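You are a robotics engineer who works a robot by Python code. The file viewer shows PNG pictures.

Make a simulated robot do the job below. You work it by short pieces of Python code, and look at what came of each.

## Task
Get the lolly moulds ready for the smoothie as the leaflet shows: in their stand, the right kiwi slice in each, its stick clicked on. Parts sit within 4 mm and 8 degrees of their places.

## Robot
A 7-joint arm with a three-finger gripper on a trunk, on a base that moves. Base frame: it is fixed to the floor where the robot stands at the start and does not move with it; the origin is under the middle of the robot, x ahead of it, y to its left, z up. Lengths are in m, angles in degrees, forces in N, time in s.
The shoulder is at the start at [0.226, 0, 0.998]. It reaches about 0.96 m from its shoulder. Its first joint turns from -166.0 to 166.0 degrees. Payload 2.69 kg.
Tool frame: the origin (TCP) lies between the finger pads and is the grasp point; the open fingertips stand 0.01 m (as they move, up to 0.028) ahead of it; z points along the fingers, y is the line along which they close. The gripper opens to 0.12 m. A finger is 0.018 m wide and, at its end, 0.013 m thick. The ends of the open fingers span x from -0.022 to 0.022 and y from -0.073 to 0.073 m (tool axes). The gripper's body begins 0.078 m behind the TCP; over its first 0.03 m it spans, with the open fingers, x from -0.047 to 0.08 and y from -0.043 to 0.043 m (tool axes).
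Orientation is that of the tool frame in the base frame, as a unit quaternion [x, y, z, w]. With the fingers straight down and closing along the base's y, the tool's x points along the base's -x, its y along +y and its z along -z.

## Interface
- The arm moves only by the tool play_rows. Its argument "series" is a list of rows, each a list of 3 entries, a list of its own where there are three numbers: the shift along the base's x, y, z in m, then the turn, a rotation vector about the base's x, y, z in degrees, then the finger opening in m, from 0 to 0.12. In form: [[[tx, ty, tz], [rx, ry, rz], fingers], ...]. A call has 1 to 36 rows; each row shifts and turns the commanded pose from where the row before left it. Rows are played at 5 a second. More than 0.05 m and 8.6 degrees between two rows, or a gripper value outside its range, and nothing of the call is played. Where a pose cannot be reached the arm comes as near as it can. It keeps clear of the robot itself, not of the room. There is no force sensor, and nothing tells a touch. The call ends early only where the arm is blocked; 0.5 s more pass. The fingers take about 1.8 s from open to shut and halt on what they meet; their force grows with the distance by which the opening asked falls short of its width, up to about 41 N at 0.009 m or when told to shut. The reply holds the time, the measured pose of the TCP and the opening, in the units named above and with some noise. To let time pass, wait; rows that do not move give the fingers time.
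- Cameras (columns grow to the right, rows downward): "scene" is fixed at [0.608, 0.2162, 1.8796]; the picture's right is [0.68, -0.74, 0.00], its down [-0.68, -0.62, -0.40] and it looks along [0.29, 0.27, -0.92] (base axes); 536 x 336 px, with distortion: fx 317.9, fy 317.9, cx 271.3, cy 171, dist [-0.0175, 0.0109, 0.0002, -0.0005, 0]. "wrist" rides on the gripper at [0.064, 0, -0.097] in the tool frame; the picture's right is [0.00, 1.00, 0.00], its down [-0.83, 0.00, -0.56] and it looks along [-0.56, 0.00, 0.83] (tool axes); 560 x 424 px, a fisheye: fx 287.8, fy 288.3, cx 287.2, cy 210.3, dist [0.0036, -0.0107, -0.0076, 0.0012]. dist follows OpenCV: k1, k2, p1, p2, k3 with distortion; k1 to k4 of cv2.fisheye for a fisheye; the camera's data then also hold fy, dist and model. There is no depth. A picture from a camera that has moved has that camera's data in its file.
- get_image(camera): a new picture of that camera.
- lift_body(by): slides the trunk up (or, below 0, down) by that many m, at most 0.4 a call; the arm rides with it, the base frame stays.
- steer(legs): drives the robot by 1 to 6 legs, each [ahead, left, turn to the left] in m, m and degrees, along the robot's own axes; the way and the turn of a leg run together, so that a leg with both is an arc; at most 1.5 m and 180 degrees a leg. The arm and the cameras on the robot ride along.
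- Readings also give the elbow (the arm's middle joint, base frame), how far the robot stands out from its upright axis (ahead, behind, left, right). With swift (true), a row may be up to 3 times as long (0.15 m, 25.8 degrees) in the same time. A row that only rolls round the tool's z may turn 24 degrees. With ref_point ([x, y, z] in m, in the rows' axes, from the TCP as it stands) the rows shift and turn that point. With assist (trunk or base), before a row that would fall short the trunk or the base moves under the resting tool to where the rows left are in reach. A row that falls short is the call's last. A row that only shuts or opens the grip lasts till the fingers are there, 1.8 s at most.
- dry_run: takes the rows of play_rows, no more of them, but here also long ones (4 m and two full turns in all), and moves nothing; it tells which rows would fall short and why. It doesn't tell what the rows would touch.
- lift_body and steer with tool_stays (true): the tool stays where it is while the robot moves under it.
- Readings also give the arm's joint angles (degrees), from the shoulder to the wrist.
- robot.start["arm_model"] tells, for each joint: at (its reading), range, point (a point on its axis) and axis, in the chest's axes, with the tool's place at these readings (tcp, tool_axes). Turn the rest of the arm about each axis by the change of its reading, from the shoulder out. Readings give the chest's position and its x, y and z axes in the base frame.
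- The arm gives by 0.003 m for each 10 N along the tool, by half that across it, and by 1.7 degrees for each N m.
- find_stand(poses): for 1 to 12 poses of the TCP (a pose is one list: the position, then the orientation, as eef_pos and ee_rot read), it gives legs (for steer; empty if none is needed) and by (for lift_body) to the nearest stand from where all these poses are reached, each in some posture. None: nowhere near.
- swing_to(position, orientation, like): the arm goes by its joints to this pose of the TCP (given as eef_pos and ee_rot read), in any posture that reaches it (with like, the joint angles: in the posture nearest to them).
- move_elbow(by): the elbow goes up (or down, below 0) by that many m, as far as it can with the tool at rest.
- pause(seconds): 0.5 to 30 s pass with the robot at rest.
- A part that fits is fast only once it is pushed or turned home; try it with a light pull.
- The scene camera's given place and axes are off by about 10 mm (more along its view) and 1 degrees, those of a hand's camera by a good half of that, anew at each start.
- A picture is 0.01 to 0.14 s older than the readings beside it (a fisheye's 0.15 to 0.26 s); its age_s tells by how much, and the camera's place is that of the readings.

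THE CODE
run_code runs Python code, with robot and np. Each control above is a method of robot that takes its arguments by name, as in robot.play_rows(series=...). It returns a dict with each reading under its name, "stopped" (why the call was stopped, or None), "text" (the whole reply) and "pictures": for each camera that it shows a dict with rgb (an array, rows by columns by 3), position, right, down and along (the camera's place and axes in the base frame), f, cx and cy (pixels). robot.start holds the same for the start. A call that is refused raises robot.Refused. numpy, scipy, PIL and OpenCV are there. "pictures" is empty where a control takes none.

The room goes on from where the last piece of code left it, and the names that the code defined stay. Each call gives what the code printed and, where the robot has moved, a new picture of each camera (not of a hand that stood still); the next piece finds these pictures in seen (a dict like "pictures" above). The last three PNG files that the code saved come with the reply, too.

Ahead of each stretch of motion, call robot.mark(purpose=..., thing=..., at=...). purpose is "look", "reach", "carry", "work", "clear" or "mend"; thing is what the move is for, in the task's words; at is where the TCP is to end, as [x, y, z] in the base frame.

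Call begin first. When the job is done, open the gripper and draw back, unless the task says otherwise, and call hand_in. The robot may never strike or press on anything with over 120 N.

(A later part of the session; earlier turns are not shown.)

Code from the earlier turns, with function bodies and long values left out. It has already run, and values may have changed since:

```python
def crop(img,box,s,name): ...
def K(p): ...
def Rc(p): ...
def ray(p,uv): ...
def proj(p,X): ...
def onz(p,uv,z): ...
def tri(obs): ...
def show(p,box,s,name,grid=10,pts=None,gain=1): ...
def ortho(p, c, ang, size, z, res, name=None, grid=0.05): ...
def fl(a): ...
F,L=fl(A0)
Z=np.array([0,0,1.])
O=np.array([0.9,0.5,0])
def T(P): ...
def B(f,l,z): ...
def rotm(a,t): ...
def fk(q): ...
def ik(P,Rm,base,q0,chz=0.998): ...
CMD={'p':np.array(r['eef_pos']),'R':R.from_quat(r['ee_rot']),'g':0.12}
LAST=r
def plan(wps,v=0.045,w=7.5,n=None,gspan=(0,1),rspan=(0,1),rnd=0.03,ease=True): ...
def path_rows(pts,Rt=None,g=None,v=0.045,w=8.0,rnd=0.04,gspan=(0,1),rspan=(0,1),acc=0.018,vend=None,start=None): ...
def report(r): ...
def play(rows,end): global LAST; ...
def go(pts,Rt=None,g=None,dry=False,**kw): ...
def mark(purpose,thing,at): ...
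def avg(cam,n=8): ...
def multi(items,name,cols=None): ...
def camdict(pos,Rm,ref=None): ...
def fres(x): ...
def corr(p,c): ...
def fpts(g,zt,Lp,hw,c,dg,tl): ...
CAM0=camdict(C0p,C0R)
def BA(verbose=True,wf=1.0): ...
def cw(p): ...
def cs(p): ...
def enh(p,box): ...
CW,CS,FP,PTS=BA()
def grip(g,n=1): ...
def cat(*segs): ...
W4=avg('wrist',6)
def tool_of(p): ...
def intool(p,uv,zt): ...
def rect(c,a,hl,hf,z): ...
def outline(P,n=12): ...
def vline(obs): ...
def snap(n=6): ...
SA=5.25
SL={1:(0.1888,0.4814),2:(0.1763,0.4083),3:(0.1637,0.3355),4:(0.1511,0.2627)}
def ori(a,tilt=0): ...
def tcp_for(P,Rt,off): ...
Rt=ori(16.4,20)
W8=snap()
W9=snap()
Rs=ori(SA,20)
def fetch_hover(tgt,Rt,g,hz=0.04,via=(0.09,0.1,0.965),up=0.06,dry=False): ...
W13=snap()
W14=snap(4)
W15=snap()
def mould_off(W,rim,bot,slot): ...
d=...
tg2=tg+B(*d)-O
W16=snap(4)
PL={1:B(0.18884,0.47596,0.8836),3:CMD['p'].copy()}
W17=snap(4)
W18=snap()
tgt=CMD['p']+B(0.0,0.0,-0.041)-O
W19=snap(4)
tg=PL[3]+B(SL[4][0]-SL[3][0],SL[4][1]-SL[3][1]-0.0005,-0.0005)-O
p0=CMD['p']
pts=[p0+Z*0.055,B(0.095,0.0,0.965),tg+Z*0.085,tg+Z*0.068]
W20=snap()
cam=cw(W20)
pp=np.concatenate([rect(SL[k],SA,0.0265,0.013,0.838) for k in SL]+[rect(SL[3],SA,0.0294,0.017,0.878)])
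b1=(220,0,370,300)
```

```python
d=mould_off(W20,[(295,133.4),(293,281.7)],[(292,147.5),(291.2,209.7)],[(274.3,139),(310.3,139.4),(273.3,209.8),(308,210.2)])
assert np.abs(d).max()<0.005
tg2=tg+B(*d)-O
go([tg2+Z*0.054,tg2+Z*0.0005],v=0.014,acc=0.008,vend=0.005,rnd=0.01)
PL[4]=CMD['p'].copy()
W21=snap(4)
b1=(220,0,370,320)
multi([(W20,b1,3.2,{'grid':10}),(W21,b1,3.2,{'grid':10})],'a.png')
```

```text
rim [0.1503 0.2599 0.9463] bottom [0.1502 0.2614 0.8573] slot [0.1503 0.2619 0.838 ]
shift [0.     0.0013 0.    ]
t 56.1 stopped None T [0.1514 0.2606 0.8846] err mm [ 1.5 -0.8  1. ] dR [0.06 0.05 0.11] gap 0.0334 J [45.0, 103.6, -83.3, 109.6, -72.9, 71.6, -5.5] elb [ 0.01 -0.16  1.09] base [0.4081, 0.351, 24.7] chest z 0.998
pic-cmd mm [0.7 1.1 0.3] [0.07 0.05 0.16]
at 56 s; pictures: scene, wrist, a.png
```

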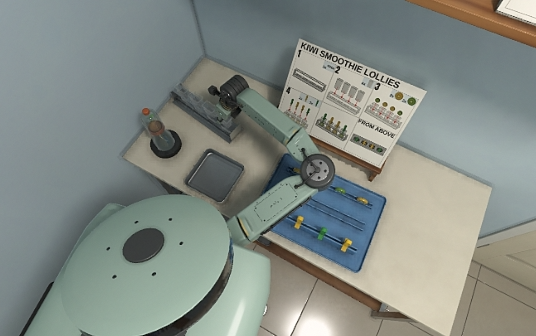

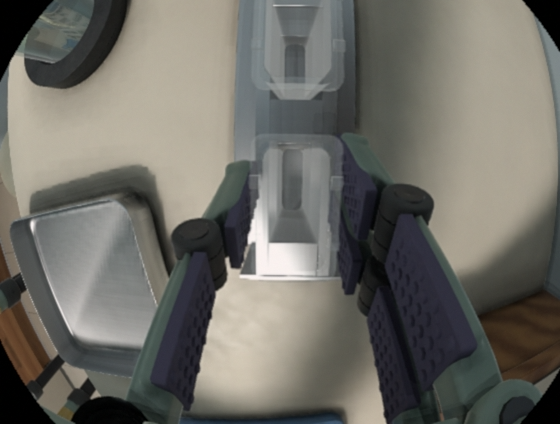

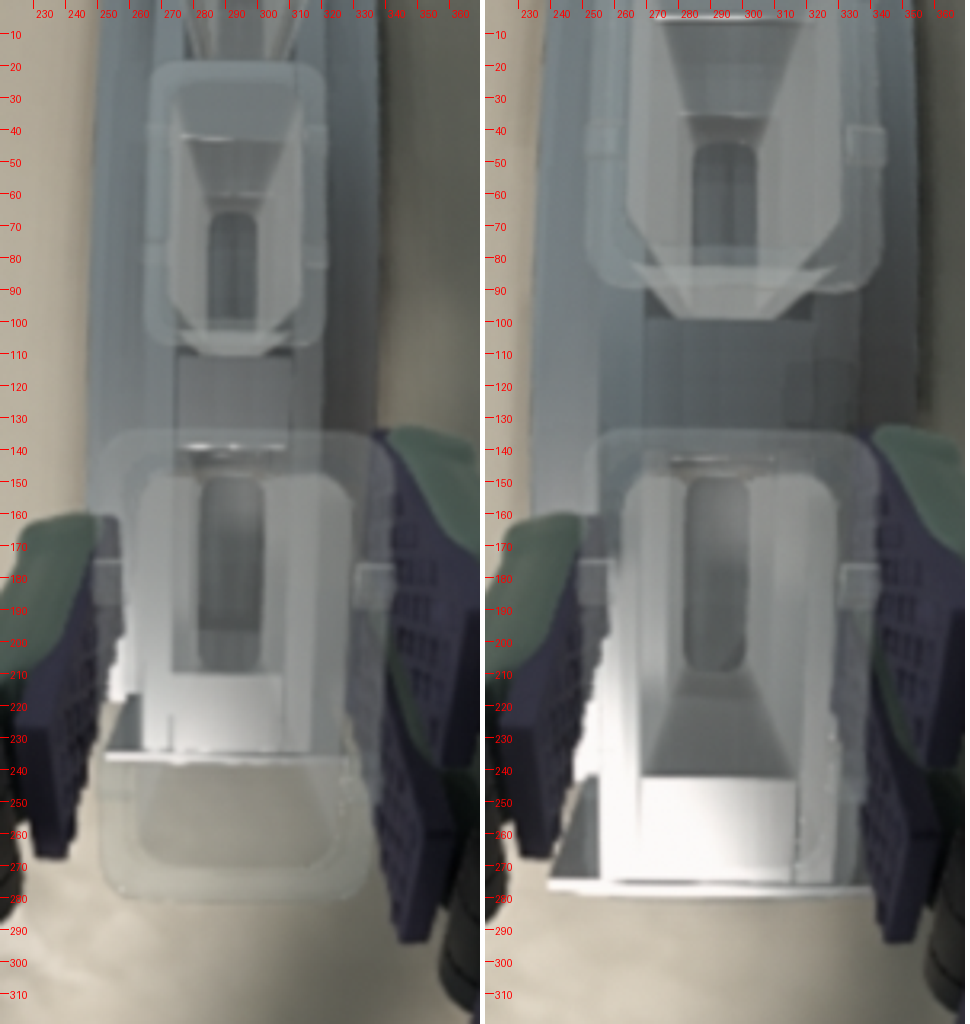

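```python
def disc(c,a,r,th,n=24):
    f,l=fl(a); C=B(*c); an=np.linspace(0,2*np.pi,n,endpoint=False)
    ring=r*(np.cos(an)[:,None]*l+np.sin(an)[:,None]*Z)
    return np.r_[C+ring-f*th/2,C+ring+f*th/2]
KW={1:(0.1135,-0.0745,0.8015),2:(0.1159,-0.159,0.8015),3:(0.1183,-0.2435,0.8015),4:(0.1207,-0.328,0.8015)}
items=[]
for W,k in ((W4,1),(W8,1),(W9,1),(W13,2),(W14,2),(W18,3),(W19,3),(W8,4)):
    cam=cw(W); uv=proj(cam,disc(KW[k],16.4,0.0175,0.009)); c=uv.mean(0).astype(int)
    items.append((W,(c[0]-22,c[1]-42,c[0]+22,c[1]+42),7,{'grid':10,'pts':uv}))
multi(items[:4],'a.png'); multi(items[4:],'b.png')
```

```text
at 56 s; pictures: a.png, b.png
```

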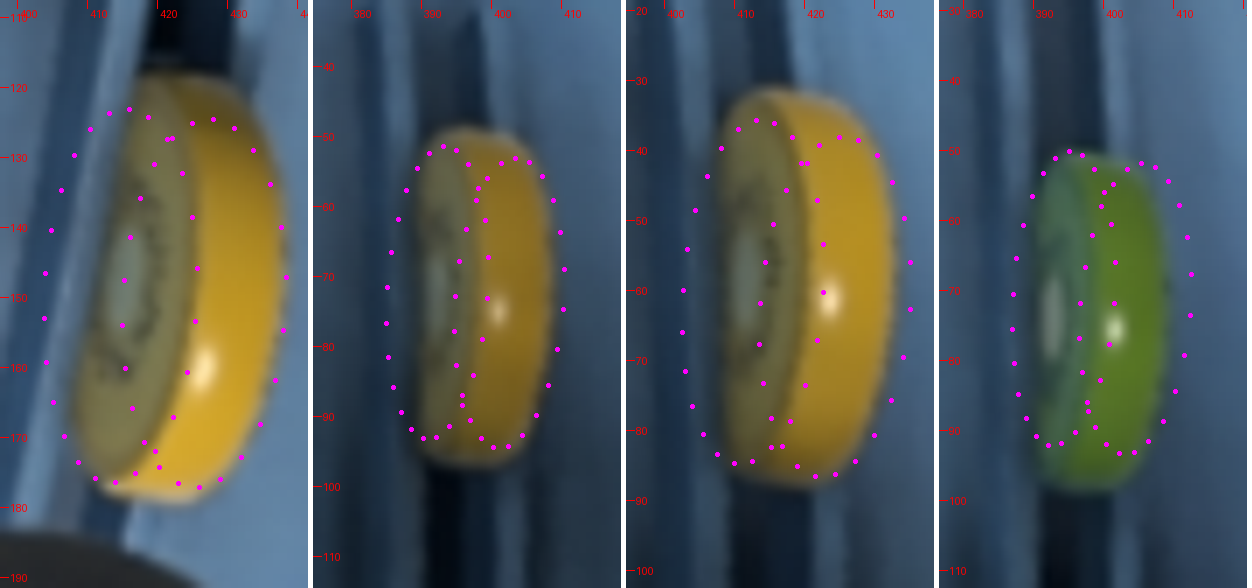

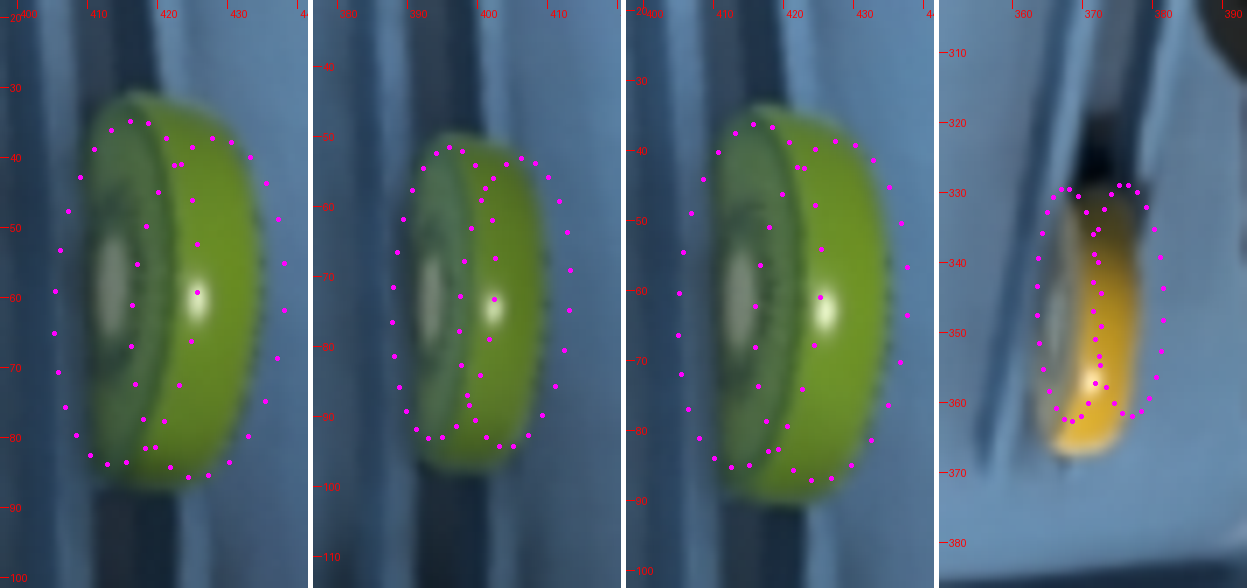

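```python
KW={1:(0.1125,-0.0745,0.8035),2:(0.1145,-0.1598,0.8035),3:(0.1167,-0.2443,0.8035),4:(0.1190,-0.3292,0.8035)}
mark("clear","lolly mould",CMD['p']+Z*0.05)
grip(0.05)
W22=snap(4)
ZC=0.031
tgt=tcp_for(B(*KW[2]),Rt,[0,0,ZC]); print(T(tgt))
pts=[CMD['p']+Z*0.055,B(0.118,0.08,0.94),tgt+Z*0.07+L*0.03,tgt+Z*0.035]
go(pts,Rt,0.032,rspan=(0.1,0.9),gspan=(0.2,0.9),rnd=[0.03,0.1,0.05],dry=True)
mark("reach","green kiwi slice",tgt)
go(pts,Rt,0.032,rspan=(0.1,0.9),gspan=(0.2,0.9),rnd=[0.03,0.1,0.05])
W23=snap()
cam=cw(W23)
b1=(240,120,350,290)
multi([(W23,b1,6,{'grid':10,'pts':proj(cam,disc(KW[2],16.4,0.0195,0.008))}),(W22,(220,0,370,320),3.2,{'grid':10})],'a.png')
```

```text
t 56.8 stopped None T [0.1503 0.2613 0.884 ] err mm [ 0.5 -0.1  0.4] dR [0.06 0.05 0.11] gap 0.0505 J [45.0, 103.6, -83.4, 109.7, -73.1, 71.5, -5.5] elb [ 0.01 -0.16  1.09] base [0.4081, 0.351, 24.7] chest z 0.998
pic-cmd mm [ 2.2  0.  -1.4] [0.19 0.09 0.17]
[ 0.11475905 -0.17039946  0.83263047]
13 every row is in reach
t 60.0 stopped None T [ 0.1162 -0.17    0.8679] err mm [1.4 0.4 0.3] dR [-0.06 -0.14  0.26] gap 0.032 J [93.3, 87.1, -74.3, 104.6, -69.9, 98.5, -67.0] elb [-0.22 -0.34  0.99] base [0.4081, 0.351, 24.7] chest z 0.998
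pic-cmd mm [ 1.3  2.3 -1.2] [-0.01 -0.23  0.08]
at 60 s; pictures: scene, wrist, a.png
```

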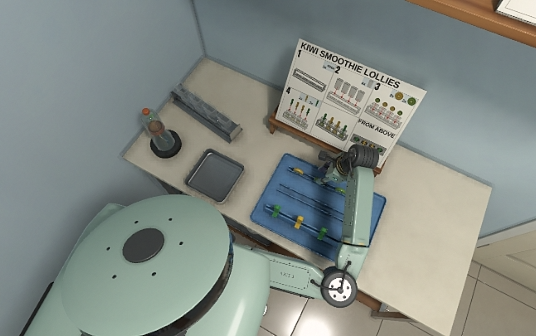

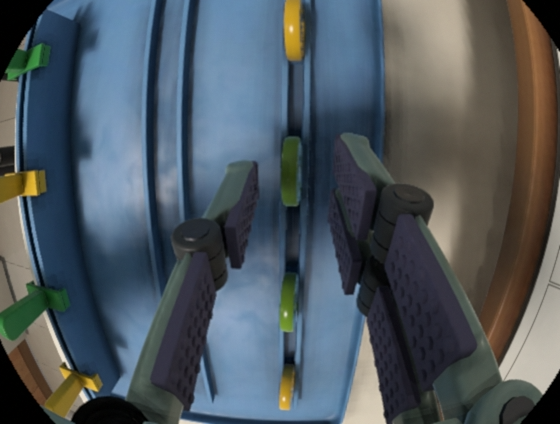

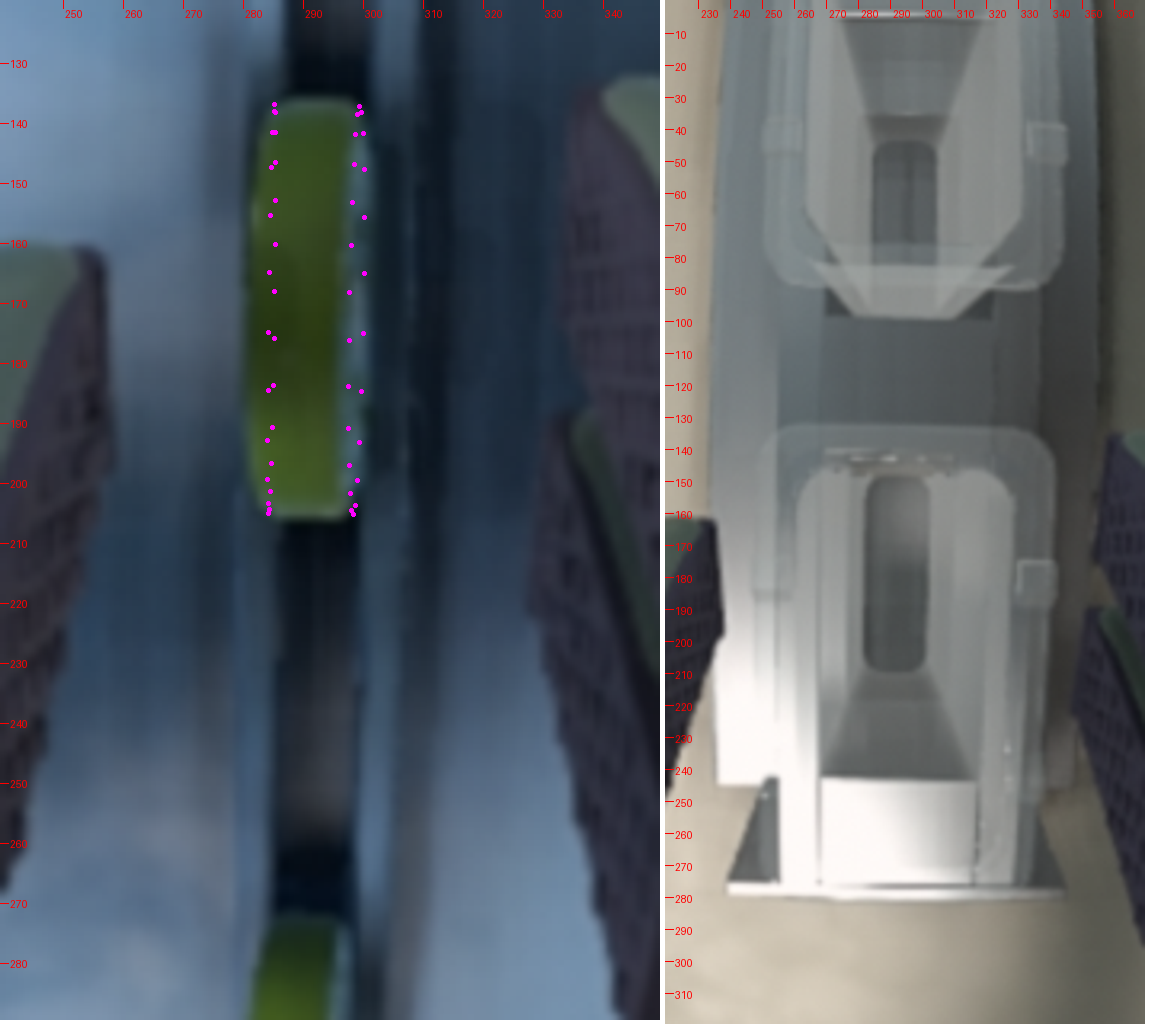

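```python
tgt=CMD['p']+B(-0.0006,0.0,-0.035)-O
play(*cat(([tgt],dict(g=0.022,acc=0.010,vend=0.007)),('g',0.0055)))
W24=snap(4)
b1=(220,120,370,300)
multi([(W24,b1,5.5,{'grid':10,'gain':1.5})],'a.png')
```

```text
t 62.4 stopped None T [ 0.1147 -0.17    0.8332] err mm [0.6 0.4 0.6] dR [-0.05 -0.28  0.14] gap 0.0078 J [94.3, 84.5, -77.3, 106.0, -73.1, 96.4, -67.9] elb [-0.23 -0.34  0.97] base [0.4082, 0.351, 24.7] chest z 0.998
pic-cmd mm [ 2.6  2.1 -0.4] [ 0.01 -0.33  0.15]
at 62 s; pictures: scene, wrist, a.png
```

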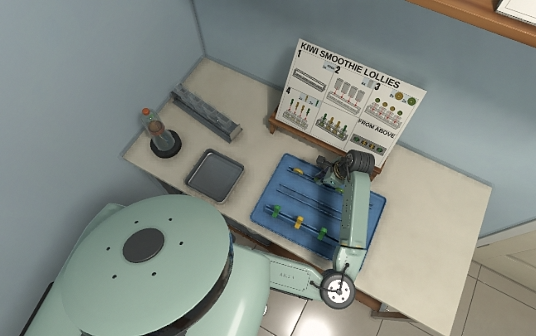

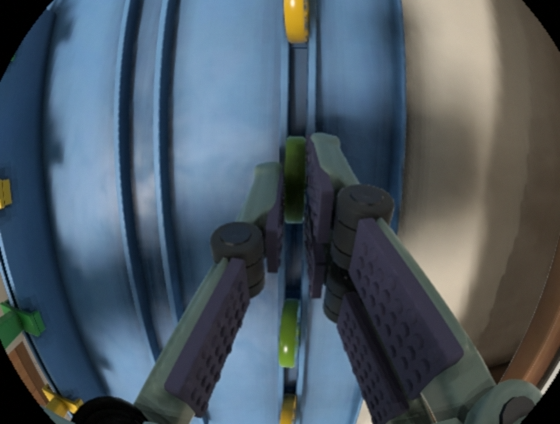

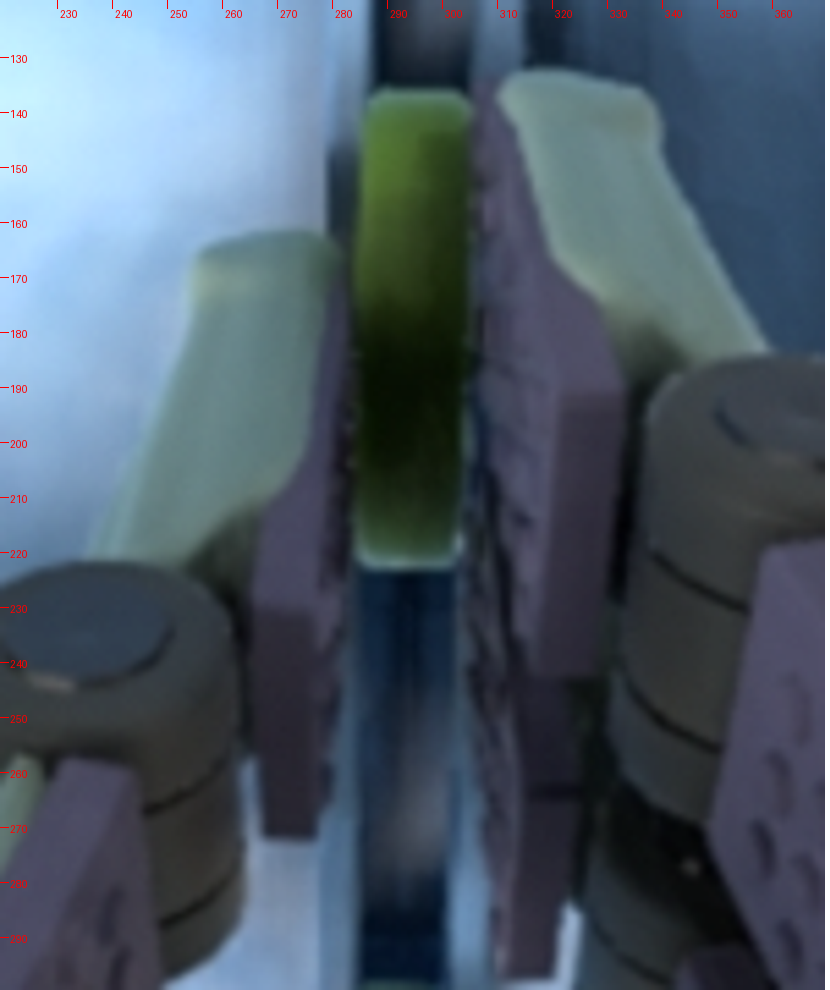

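```python
def kiwi_in_tool(u,v0,v1,r=0.0198):
    cam=corr(CAM0,CW); a,b=ray(cam,[(u,v0),(u,v1)]); h=np.arccos(a@b)/2; m=(a+b)/np.linalg.norm(a+b); return cam['position']+m*r/np.sin(h)
kt=kiwi_in_tool(294.5,135.5,223); print(kt.round(4))
RIM={1:(0.1882,0.4787),2:(0.1760,0.4070),3:(0.1625,0.3345),4:(0.1497,0.2620)}
tg=tcp_for(B(*RIM[1],0.888),Rs,[kt[0],0,kt[2]]); print(T(tg))
p0=CMD['p']
pts=[p0+Z*0.06,B(0.135,0.10,0.955),tg+Z*0.04-L*0.04,tg+Z*0.022]
go(pts,Rs,rspan=(0.12,0.85),acc=0.012,rnd=[0.04,0.1,0.04],dry=True)
mark("carry","green kiwi slice",tg)
go(pts,Rs,rspan=(0.12,0.85),acc=0.012,rnd=[0.04,0.1,0.04])
W25=snap()
cam=cw(W25)
pp=np.concatenate([outline(rect(RIM[k],SA,0.0294,0.017,0.878),6) for k in (1,2)])
b1=(230,90,360,360)
multi([(enh(W25,b1),b1,4,{'grid':10,'pts':proj(cam,pp)})],'a.png')
```

```text
[-0.001  -0.      0.0307]
[0.18658466 0.46929926 0.9171616 ]
19 every row is in reach
t 66.7 stopped None T [0.1852 0.4691 0.9377] err mm [-1.3 -0.2 -1.5] dR [-0.25 -0.16  0.24] gap 0.0078 J [9.1, 107.6, -87.8, 73.9, -72.1, 77.1, -5.0] elb [0.05 0.05 1.11] base [0.4081, 0.3509, 24.7] chest z 0.998
pic-cmd mm [-0.1  0.9 -1.5] [-0.19 -0.25  0.18]
at 67 s; pictures: scene, wrist, a.png
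```

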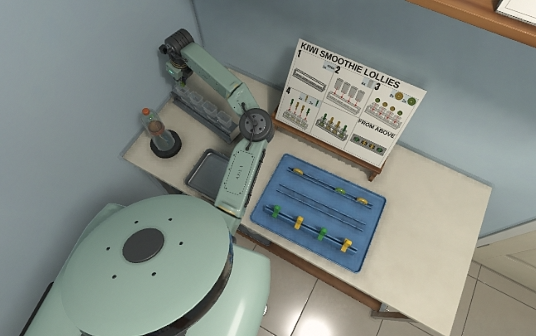

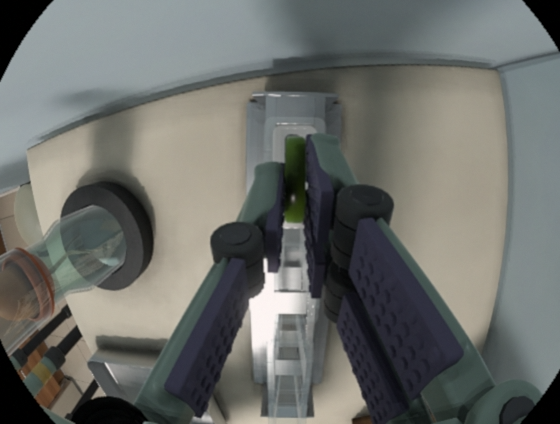

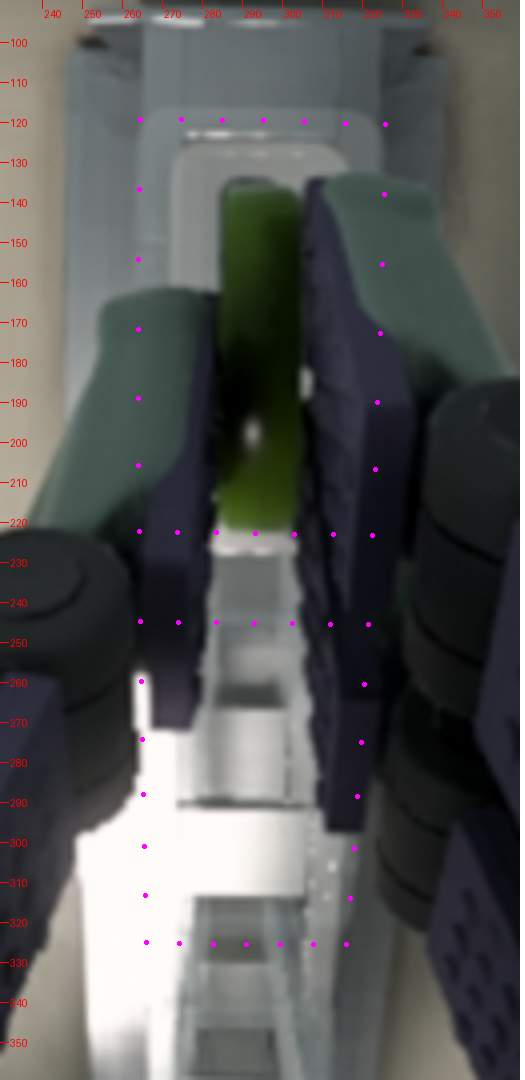

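```python
tg2=tg+B(0.0002,0.0013,0)-O
play(*cat(([tg2],dict(acc=0.008,vend=0.005)),('g',0.028)))
KD={1:CMD['p'].copy()}
W26=snap()
b1=(230,90,360,300)
multi([(W26,b1,5,{'grid':10})],'a.png')
```

```text
t 67.9 stopped None T [0.1859 0.4695 0.9166] err mm [-0.8 -1.1 -0.6] dR [-0.27 -0.17  0.32] gap 0.0276 J [9.4, 106.0, -89.0, 75.2, -73.4, 75.2, -4.6] elb [0.05 0.05 1.1 ] base [0.4082, 0.351, 24.7] chest z 0.998
pic-cmd mm [-0.4  0.5  0.3] [-0.04 -0.29  0.2 ]
at 68 s; pictures: scene, wrist, a.png
```

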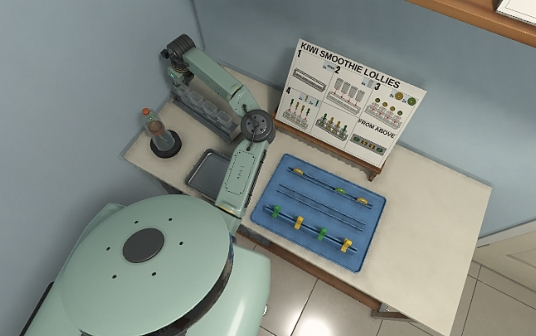

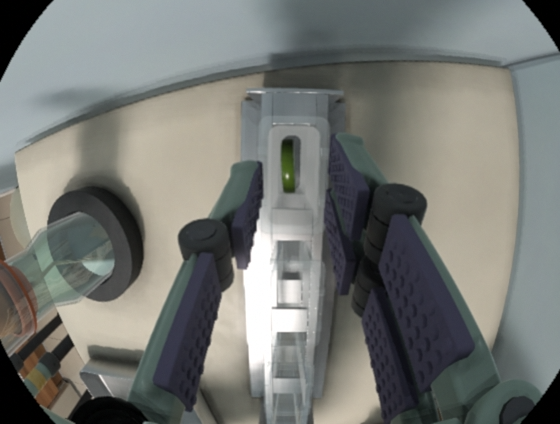

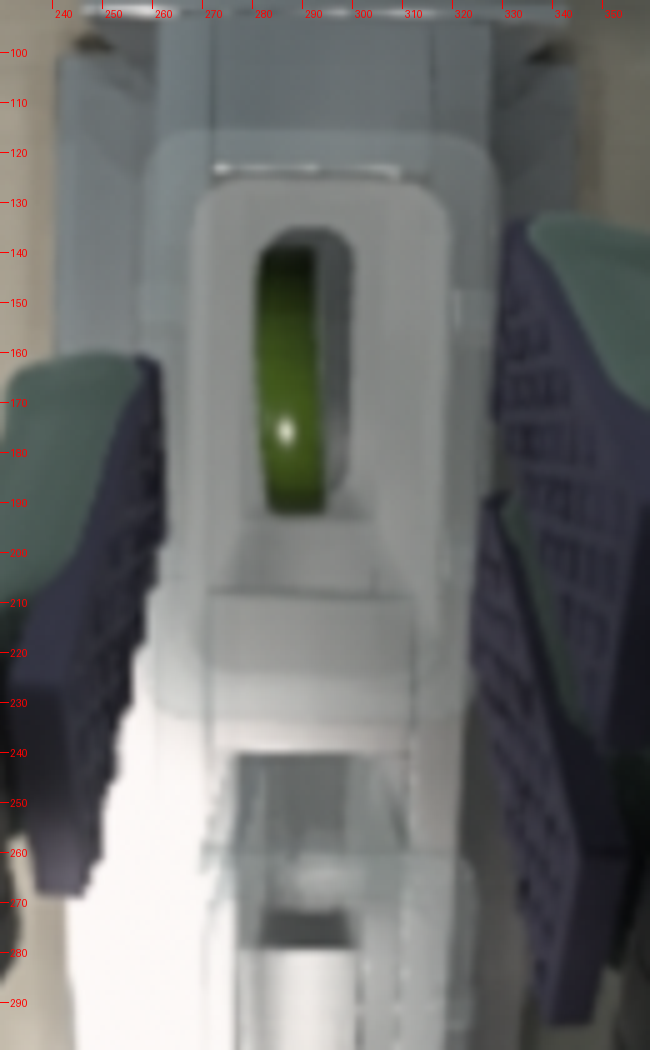

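```python
def to_kiwi(k,name):
    tgt=tcp_for(B(*KW[k]),Rt,[0,0,ZC])+B(-0.0006,0,0)-O
    p0=T(CMD['p'])
    pts=[B(p0[0]-0.004,p0[1]-0.02,0.945),B(0.125,0.12,0.945),tgt+Z*0.07+L*0.03,tgt+Z*0.035]
    mark("reach",name,tgt)
    go(pts,Rt,0.032,rspan=(0.1,0.9),gspan=(0.2,0.9),rnd=[0.025,0.1,0.05])
    W=snap(); cam=cw(W)
    multi([(W,(240,120,350,230),7,{'grid':10,'pts':proj(cam,disc(KW[k],16.4,0.0195,0.008))})],'a.png')
    return W
W27=to_kiwi(1,"gold kiwi slice")
```

```text
t 71.5 stopped None T [ 0.1106 -0.0854  0.8685] err mm [-1.6 -0.3  0.9] dR [-0.1   0.18  0.31] gap 0.0327 J [89.2, 89.3, -75.0, 113.3, -67.8, 93.0, -54.9] elb [-0.19 -0.33  1.  ] base [0.4081, 0.351, 24.7] chest z 0.9947
pic-cmd mm [-0.1  0.8  1.1] [-0.17  0.07  0.17]
at 71 s; pictures: scene, wrist, a.png
```

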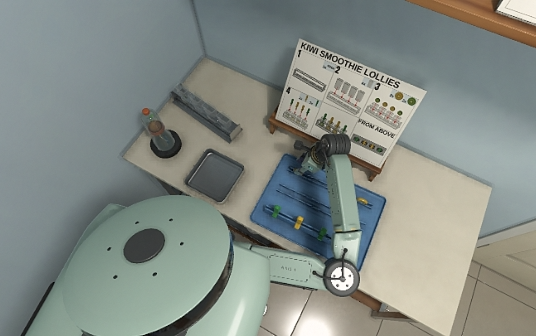

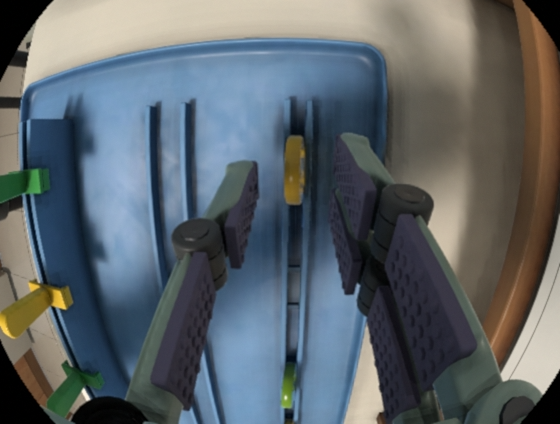

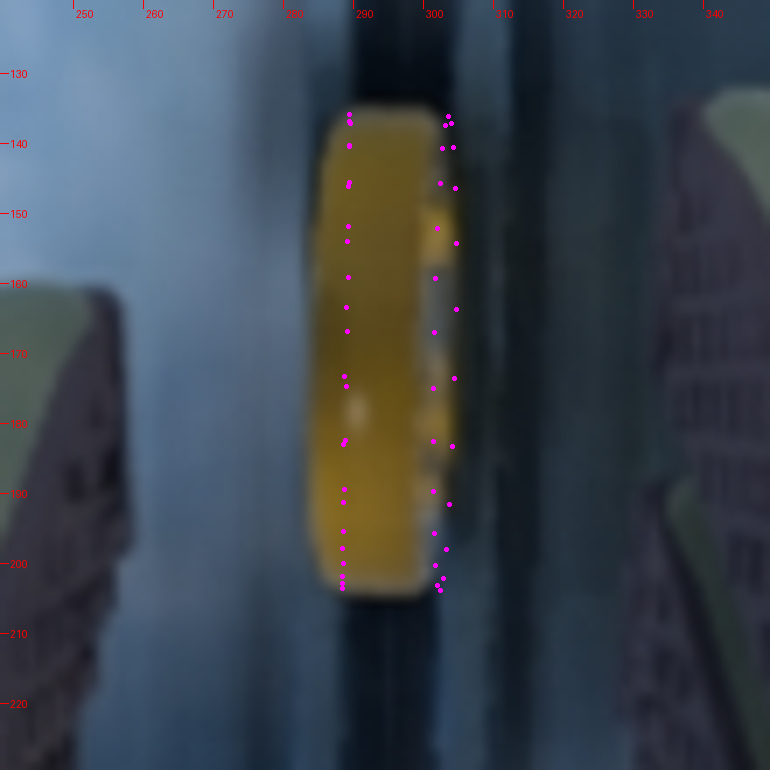

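```python
def pick_kiwi(df,dl):
    tgt=CMD['p']+B(df,dl,-0.035)-O
    play(*cat(([tgt],dict(g=0.022,acc=0.010,vend=0.007)),('g',0.0055)))
    W=snap(4); assert 0.0065<LAST['finger_gap']<0.010
    return W
def carry_kiwi(k,name,kt=(-0.001,0,0.0307)):
    tg=tcp_for(B(*RIM[k],0.888),Rs,kt); p0=CMD['p']
    pts=[p0+Z*0.06,B(0.132,0.08,0.95),tg+Z*0.04-L*0.04,tg+Z*0.022]
    mark("carry",name,tg)
    go(pts,Rs,rspan=(0.12,0.85),acc=0.012,rnd=[0.04,0.1,0.04])
    W=snap(); cam=cw(W)
    pp=np.concatenate([outline(rect(RIM[j],SA,0.0294,0.017,0.878),6) for j in RIM])
    b1=(240,0,350,260)
    multi([(enh(W,b1),b1,4.2,{'grid':10,'pts':proj(cam,pp)}),(enh(W25,b1),b1,4.2,{'grid':10})],'a.png')
    return W,tg
W28=pick_kiwi(0.001,0.0003)
W29,tg=carry_kiwi(2,"gold kiwi slice")
```

```text
t 73.3 stopped None T [ 0.113  -0.0832  0.8335] err mm [-0.1  1.6  0.9] dR [-0.1   0.18  0.31] gap 0.0081 J [89.6, 86.7, -78.7, 114.3, -71.6, 90.9, -55.7] elb [-0.19 -0.33  0.98] base [0.4081, 0.351, 24.7] chest z 0.9947
pic-cmd mm [-0.1  0.9 -0.7] [-0.2   0.19  0.34]
t 76.8 stopped None T [0.1726 0.3975 0.9402] err mm [-1.8 -0.1  1. ] dR [-0.17 -0.2   0.07] gap 0.0081 J [21.9, 109.1, -84.9, 87.8, -70.1, 75.8, -3.2] elb [ 0.05 -0.02  1.12] base [0.4081, 0.3509, 24.7] chest z 0.9947
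pic-cmd mm [-1.2  1.2  1.6] [-0.12 -0.28  0.04]
at 77 s; pictures: scene, wrist, a.png
```

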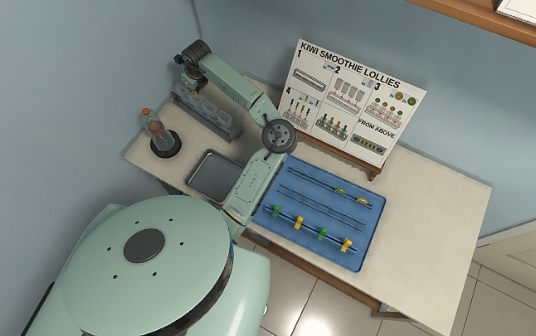

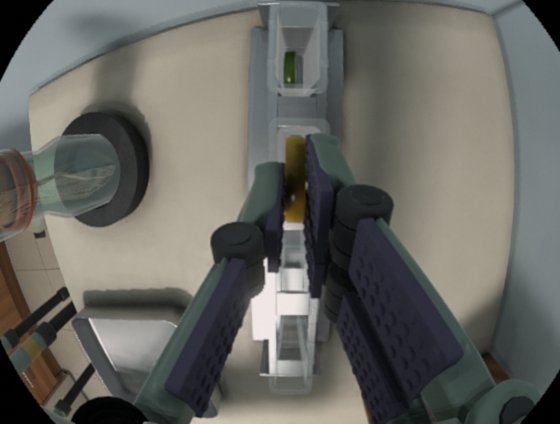

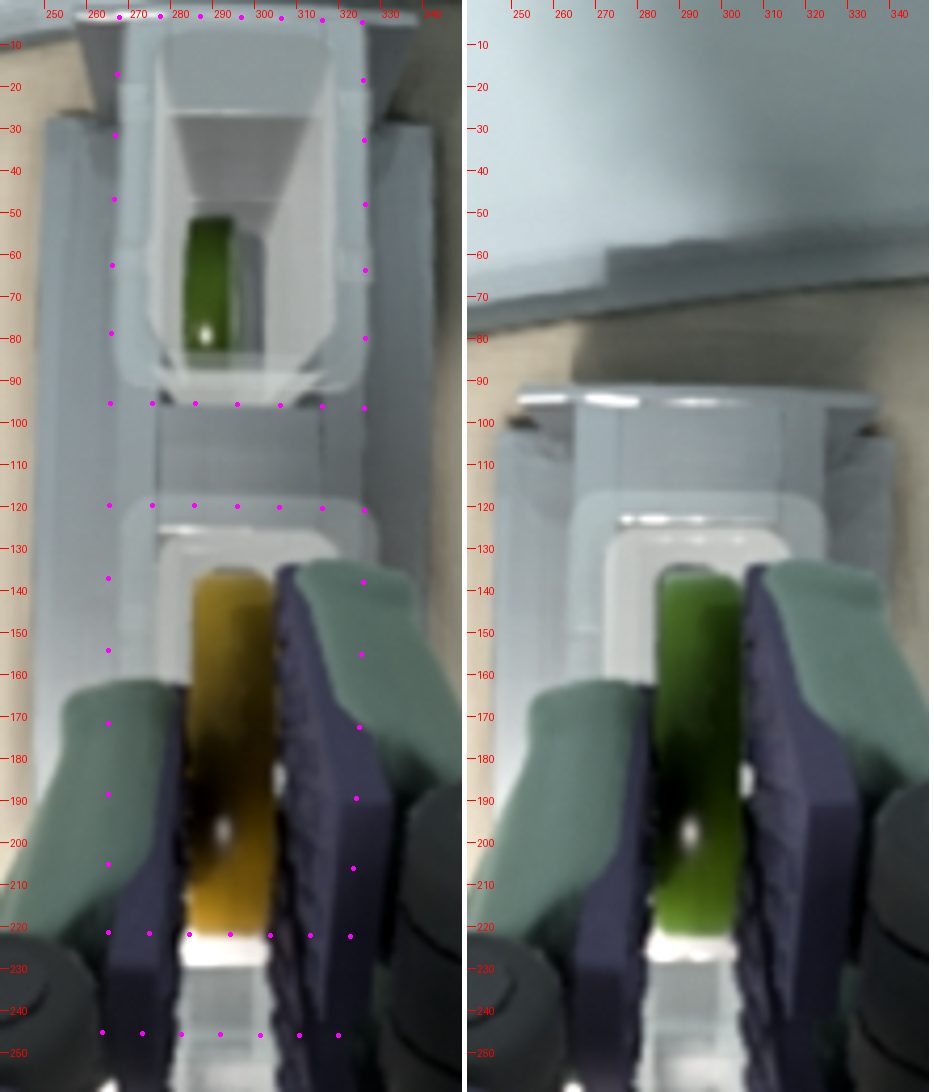

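```python
def drop_kiwi(k,tg,df,dl):
    tg2=tg+B(df,dl,0)-O
    play(*cat(([tg2],dict(acc=0.008,vend=0.005)),('g',0.028)))
    KD[k]=CMD['p'].copy()
    W=snap(); multi([(W,(230,0,360,280),4,{'grid':10})],'b.png'); return W
W30=drop_kiwi(2,tg,0.0025,0.0008)
W31=to_kiwi(4,"gold kiwi slice")
```

```text
t 78.1 stopped None T [0.1772 0.3982 0.9169] err mm [ 0.3 -0.2 -0.3] dR [-0.17 -0.2   0.07] gap 0.0277 J [21.9, 107.4, -86.6, 88.4, -71.7, 73.9, -3.3] elb [ 0.05 -0.02  1.1 ] base [0.4082, 0.351, 24.7] chest z 0.9947
pic-cmd mm [ 1.   1.2 -1.1] [-0.24 -0.29  0.08]
t 82.4 stopped None T [ 0.117  -0.3388  0.8682] err mm [-1.7  1.   0.6] dR [ 0.12 -0.13  0.35] gap 0.0307 J [94.7, 92.9, -80.2, 77.4, -69.0, 102.6, -95.2] elb [-0.23 -0.34  1.03] base [0.4081, 0.351, 24.7] chest z 1.0018
pic-cmd mm [-0.4  1.3  0.9] [ 0.18 -0.18  0.43]
at 82 s; pictures: scene, wrist, b.png, a.png
```

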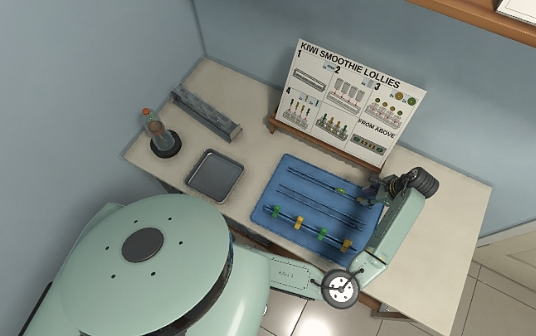

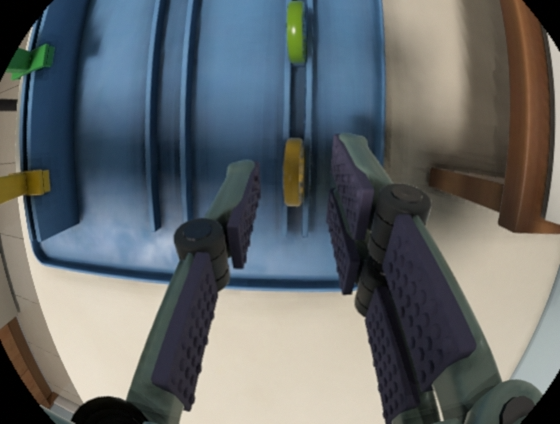

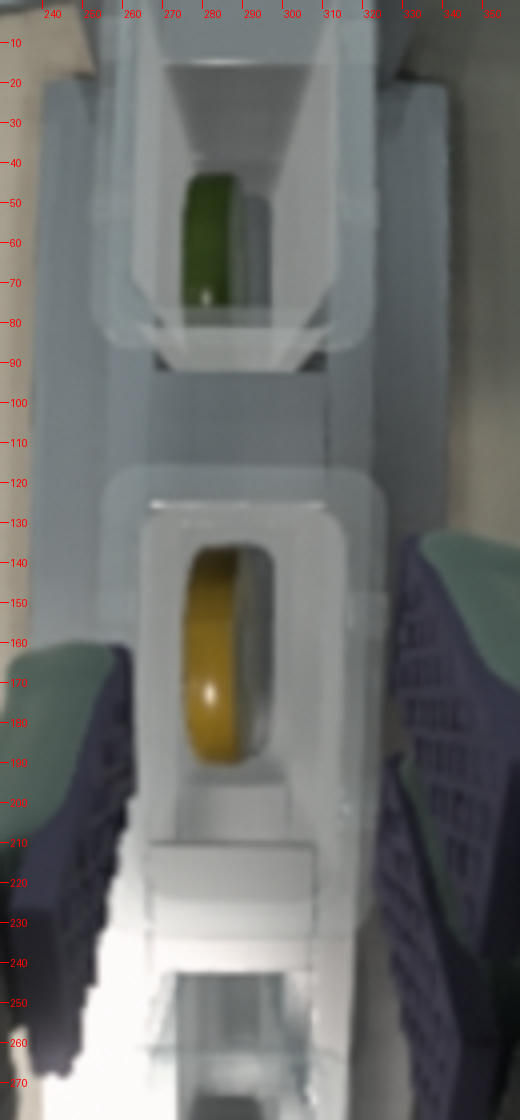

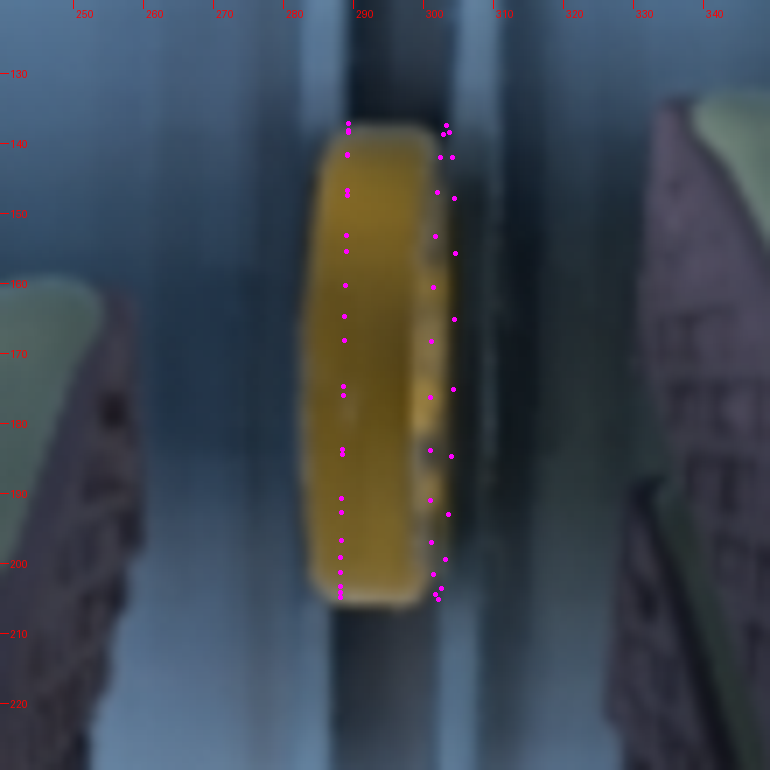

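```python
W32=pick_kiwi(0.0003,-0.0006)
RIM[3]=(0.1632,0.3352); RIM[4]=(0.1503,0.2622)
W33,tg=carry_kiwi(3,"gold kiwi slice")
```

```text
t 84.2 stopped None T [ 0.1194 -0.3386  0.8315] err mm [ 0.5  1.8 -1.1] dR [-0.05 -0.17  0.42] gap 0.0079 J [95.0, 90.1, -82.3, 78.4, -71.4, 100.1, -95.9] elb [-0.23 -0.34  1.01] base [0.4082, 0.351, 24.7] chest z 1.0018
pic-cmd mm [ 0.4  2.1 -1. ] [ 0.11 -0.17  0.46]
t 88.6 stopped None T [0.161  0.3282 0.9396] err mm [-0.5  2.4  0.4] dR [-0.02  0.07  0.44] gap 0.0079 J [34.0, 110.2, -82.9, 98.5, -67.2, 73.7, -4.9] elb [ 0.03 -0.09  1.13] base [0.4081, 0.3509, 24.7] chest z 0.9965
pic-cmd mm [ 0.4  1.8 -0.8] [0.01 0.08 0.4 ]
at 89 s; pictures: scene, wrist, a.png
```

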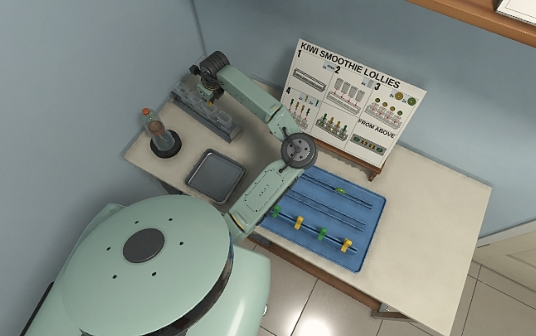

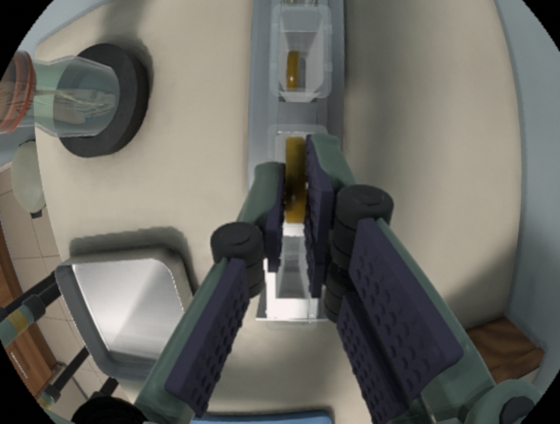

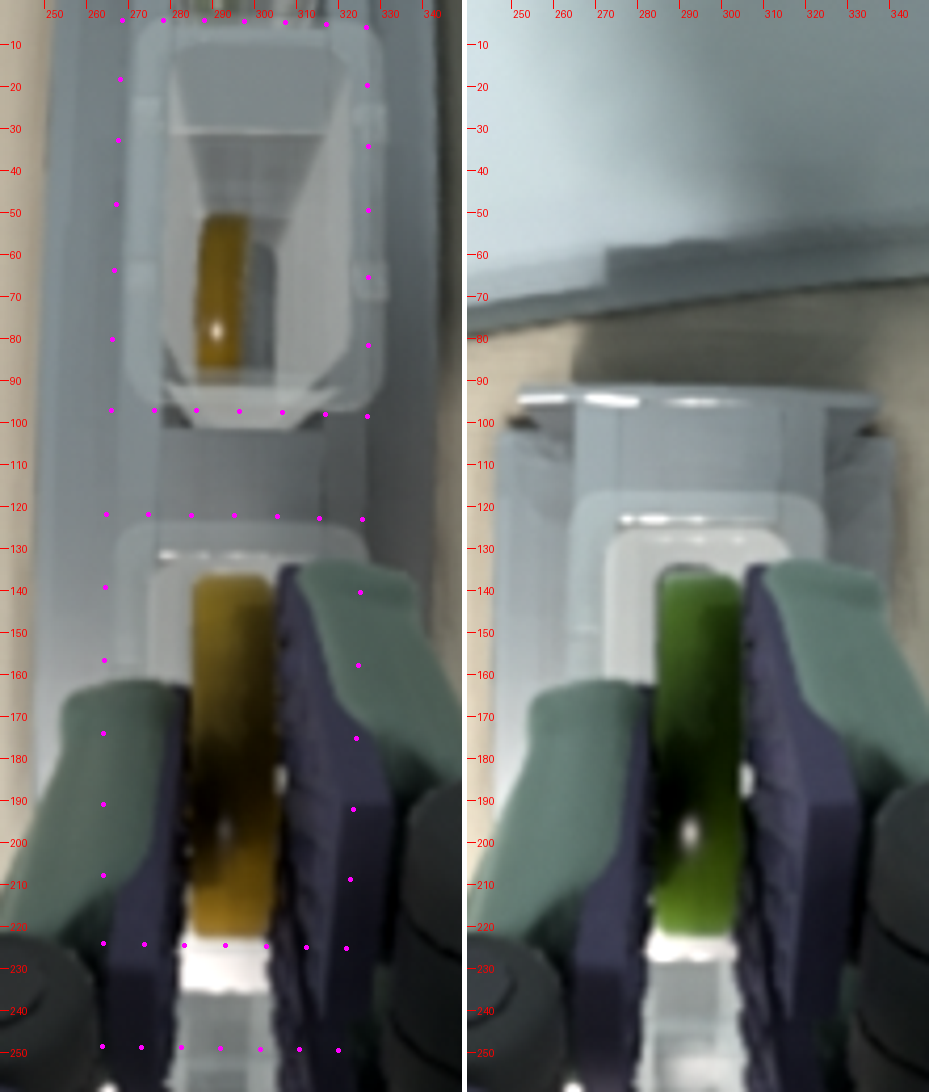

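```python
W34=drop_kiwi(3,tg,0.001,-0.0016)
W35=to_kiwi(3,"green kiwi slice")
```

```text
t 89.8 stopped None T [0.1614 0.3265 0.9178] err mm [-1.2  2.3  0.6] dR [-0.02 -0.09  0.41] gap 0.0279 J [34.5, 108.8, -84.6, 100.1, -69.0, 71.9, -4.6] elb [ 0.03 -0.1   1.12] base [0.4082, 0.351, 24.7] chest z 0.9965
pic-cmd mm [-0.8  1.4 -1.4] [-0.01  0.02  0.39]
t 93.6 stopped None T [ 0.1142 -0.2553  0.8679] err mm [-2.1 -0.4  0.3] dR [-0.34  0.05  0.37] gap 0.0314 J [96.0, 91.7, -78.0, 92.6, -67.7, 99.7, -81.4] elb [-0.23 -0.34  1.01] base [0.4081, 0.351, 24.7] chest z 0.9949
pic-cmd mm [-0.9  1.4 -1.4] [-0.22  0.19  0.33]
at 94 s; pictures: scene, wrist, b.png, a.png
```

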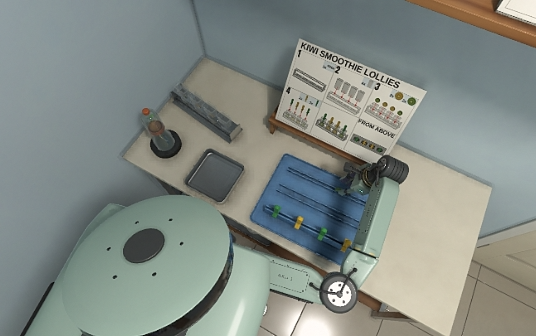

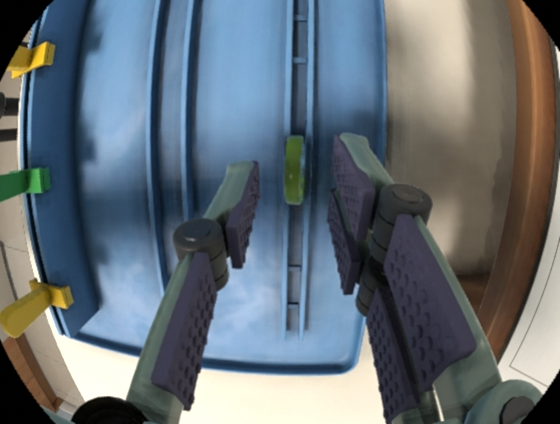

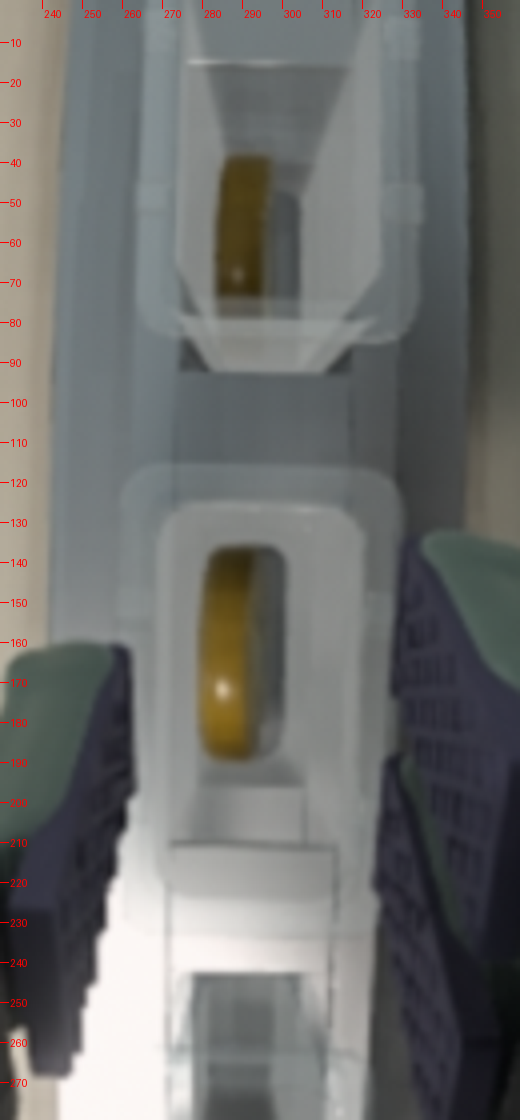

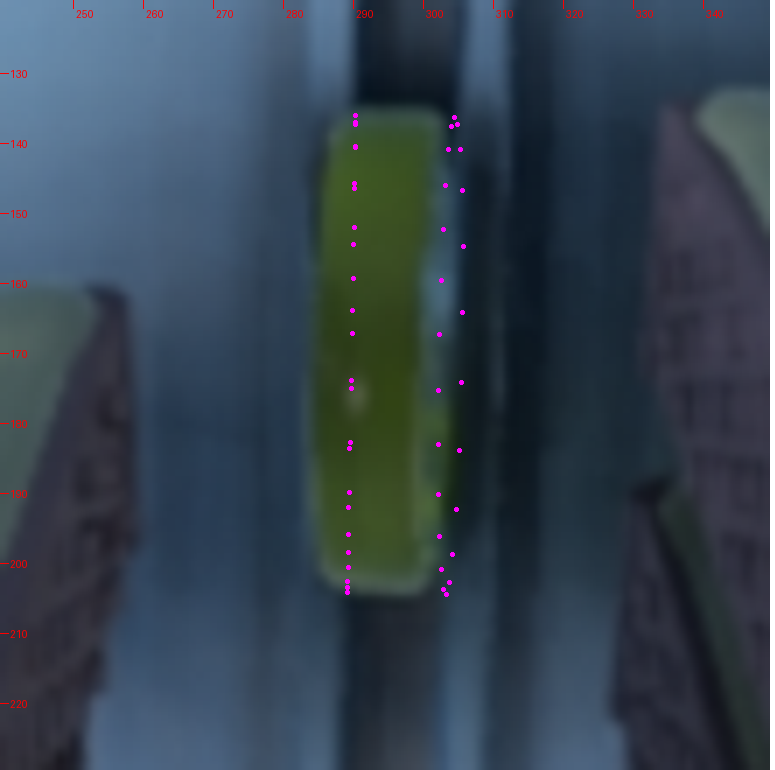

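```python
W36=pick_kiwi(0.0006,0.0)
W37,tg=carry_kiwi(4,"green kiwi slice")
```

```text
t 95.4 stopped None T [ 0.1172 -0.2561  0.833 ] err mm [ 0.3 -1.2  0.4] dR [-0.17  0.09  0.3 ] gap 0.008 J [96.4, 88.1, -81.2, 93.8, -71.5, 96.9, -82.2] elb [-0.24 -0.34  1.  ] base [0.4082, 0.351, 24.7] chest z 1.0056
pic-cmd mm [ 0.7  0.6 -1. ] [-0.33  0.14  0.31]
t 99.0 stopped None T [0.1487 0.2541 0.9393] err mm [0.  1.3 0.1] dR [-0.19 -0.03  0.01] gap 0.008 J [46.2, 108.7, -78.7, 107.1, -66.3, 75.2, -7.4] elb [-0.   -0.16  1.12] base [0.4081, 0.351, 24.7] chest z 0.9954
pic-cmd mm [-0.8  0.9 -1.4] [-0.25 -0.09  0.08]
at 99 s; pictures: scene, wrist, a.png
```

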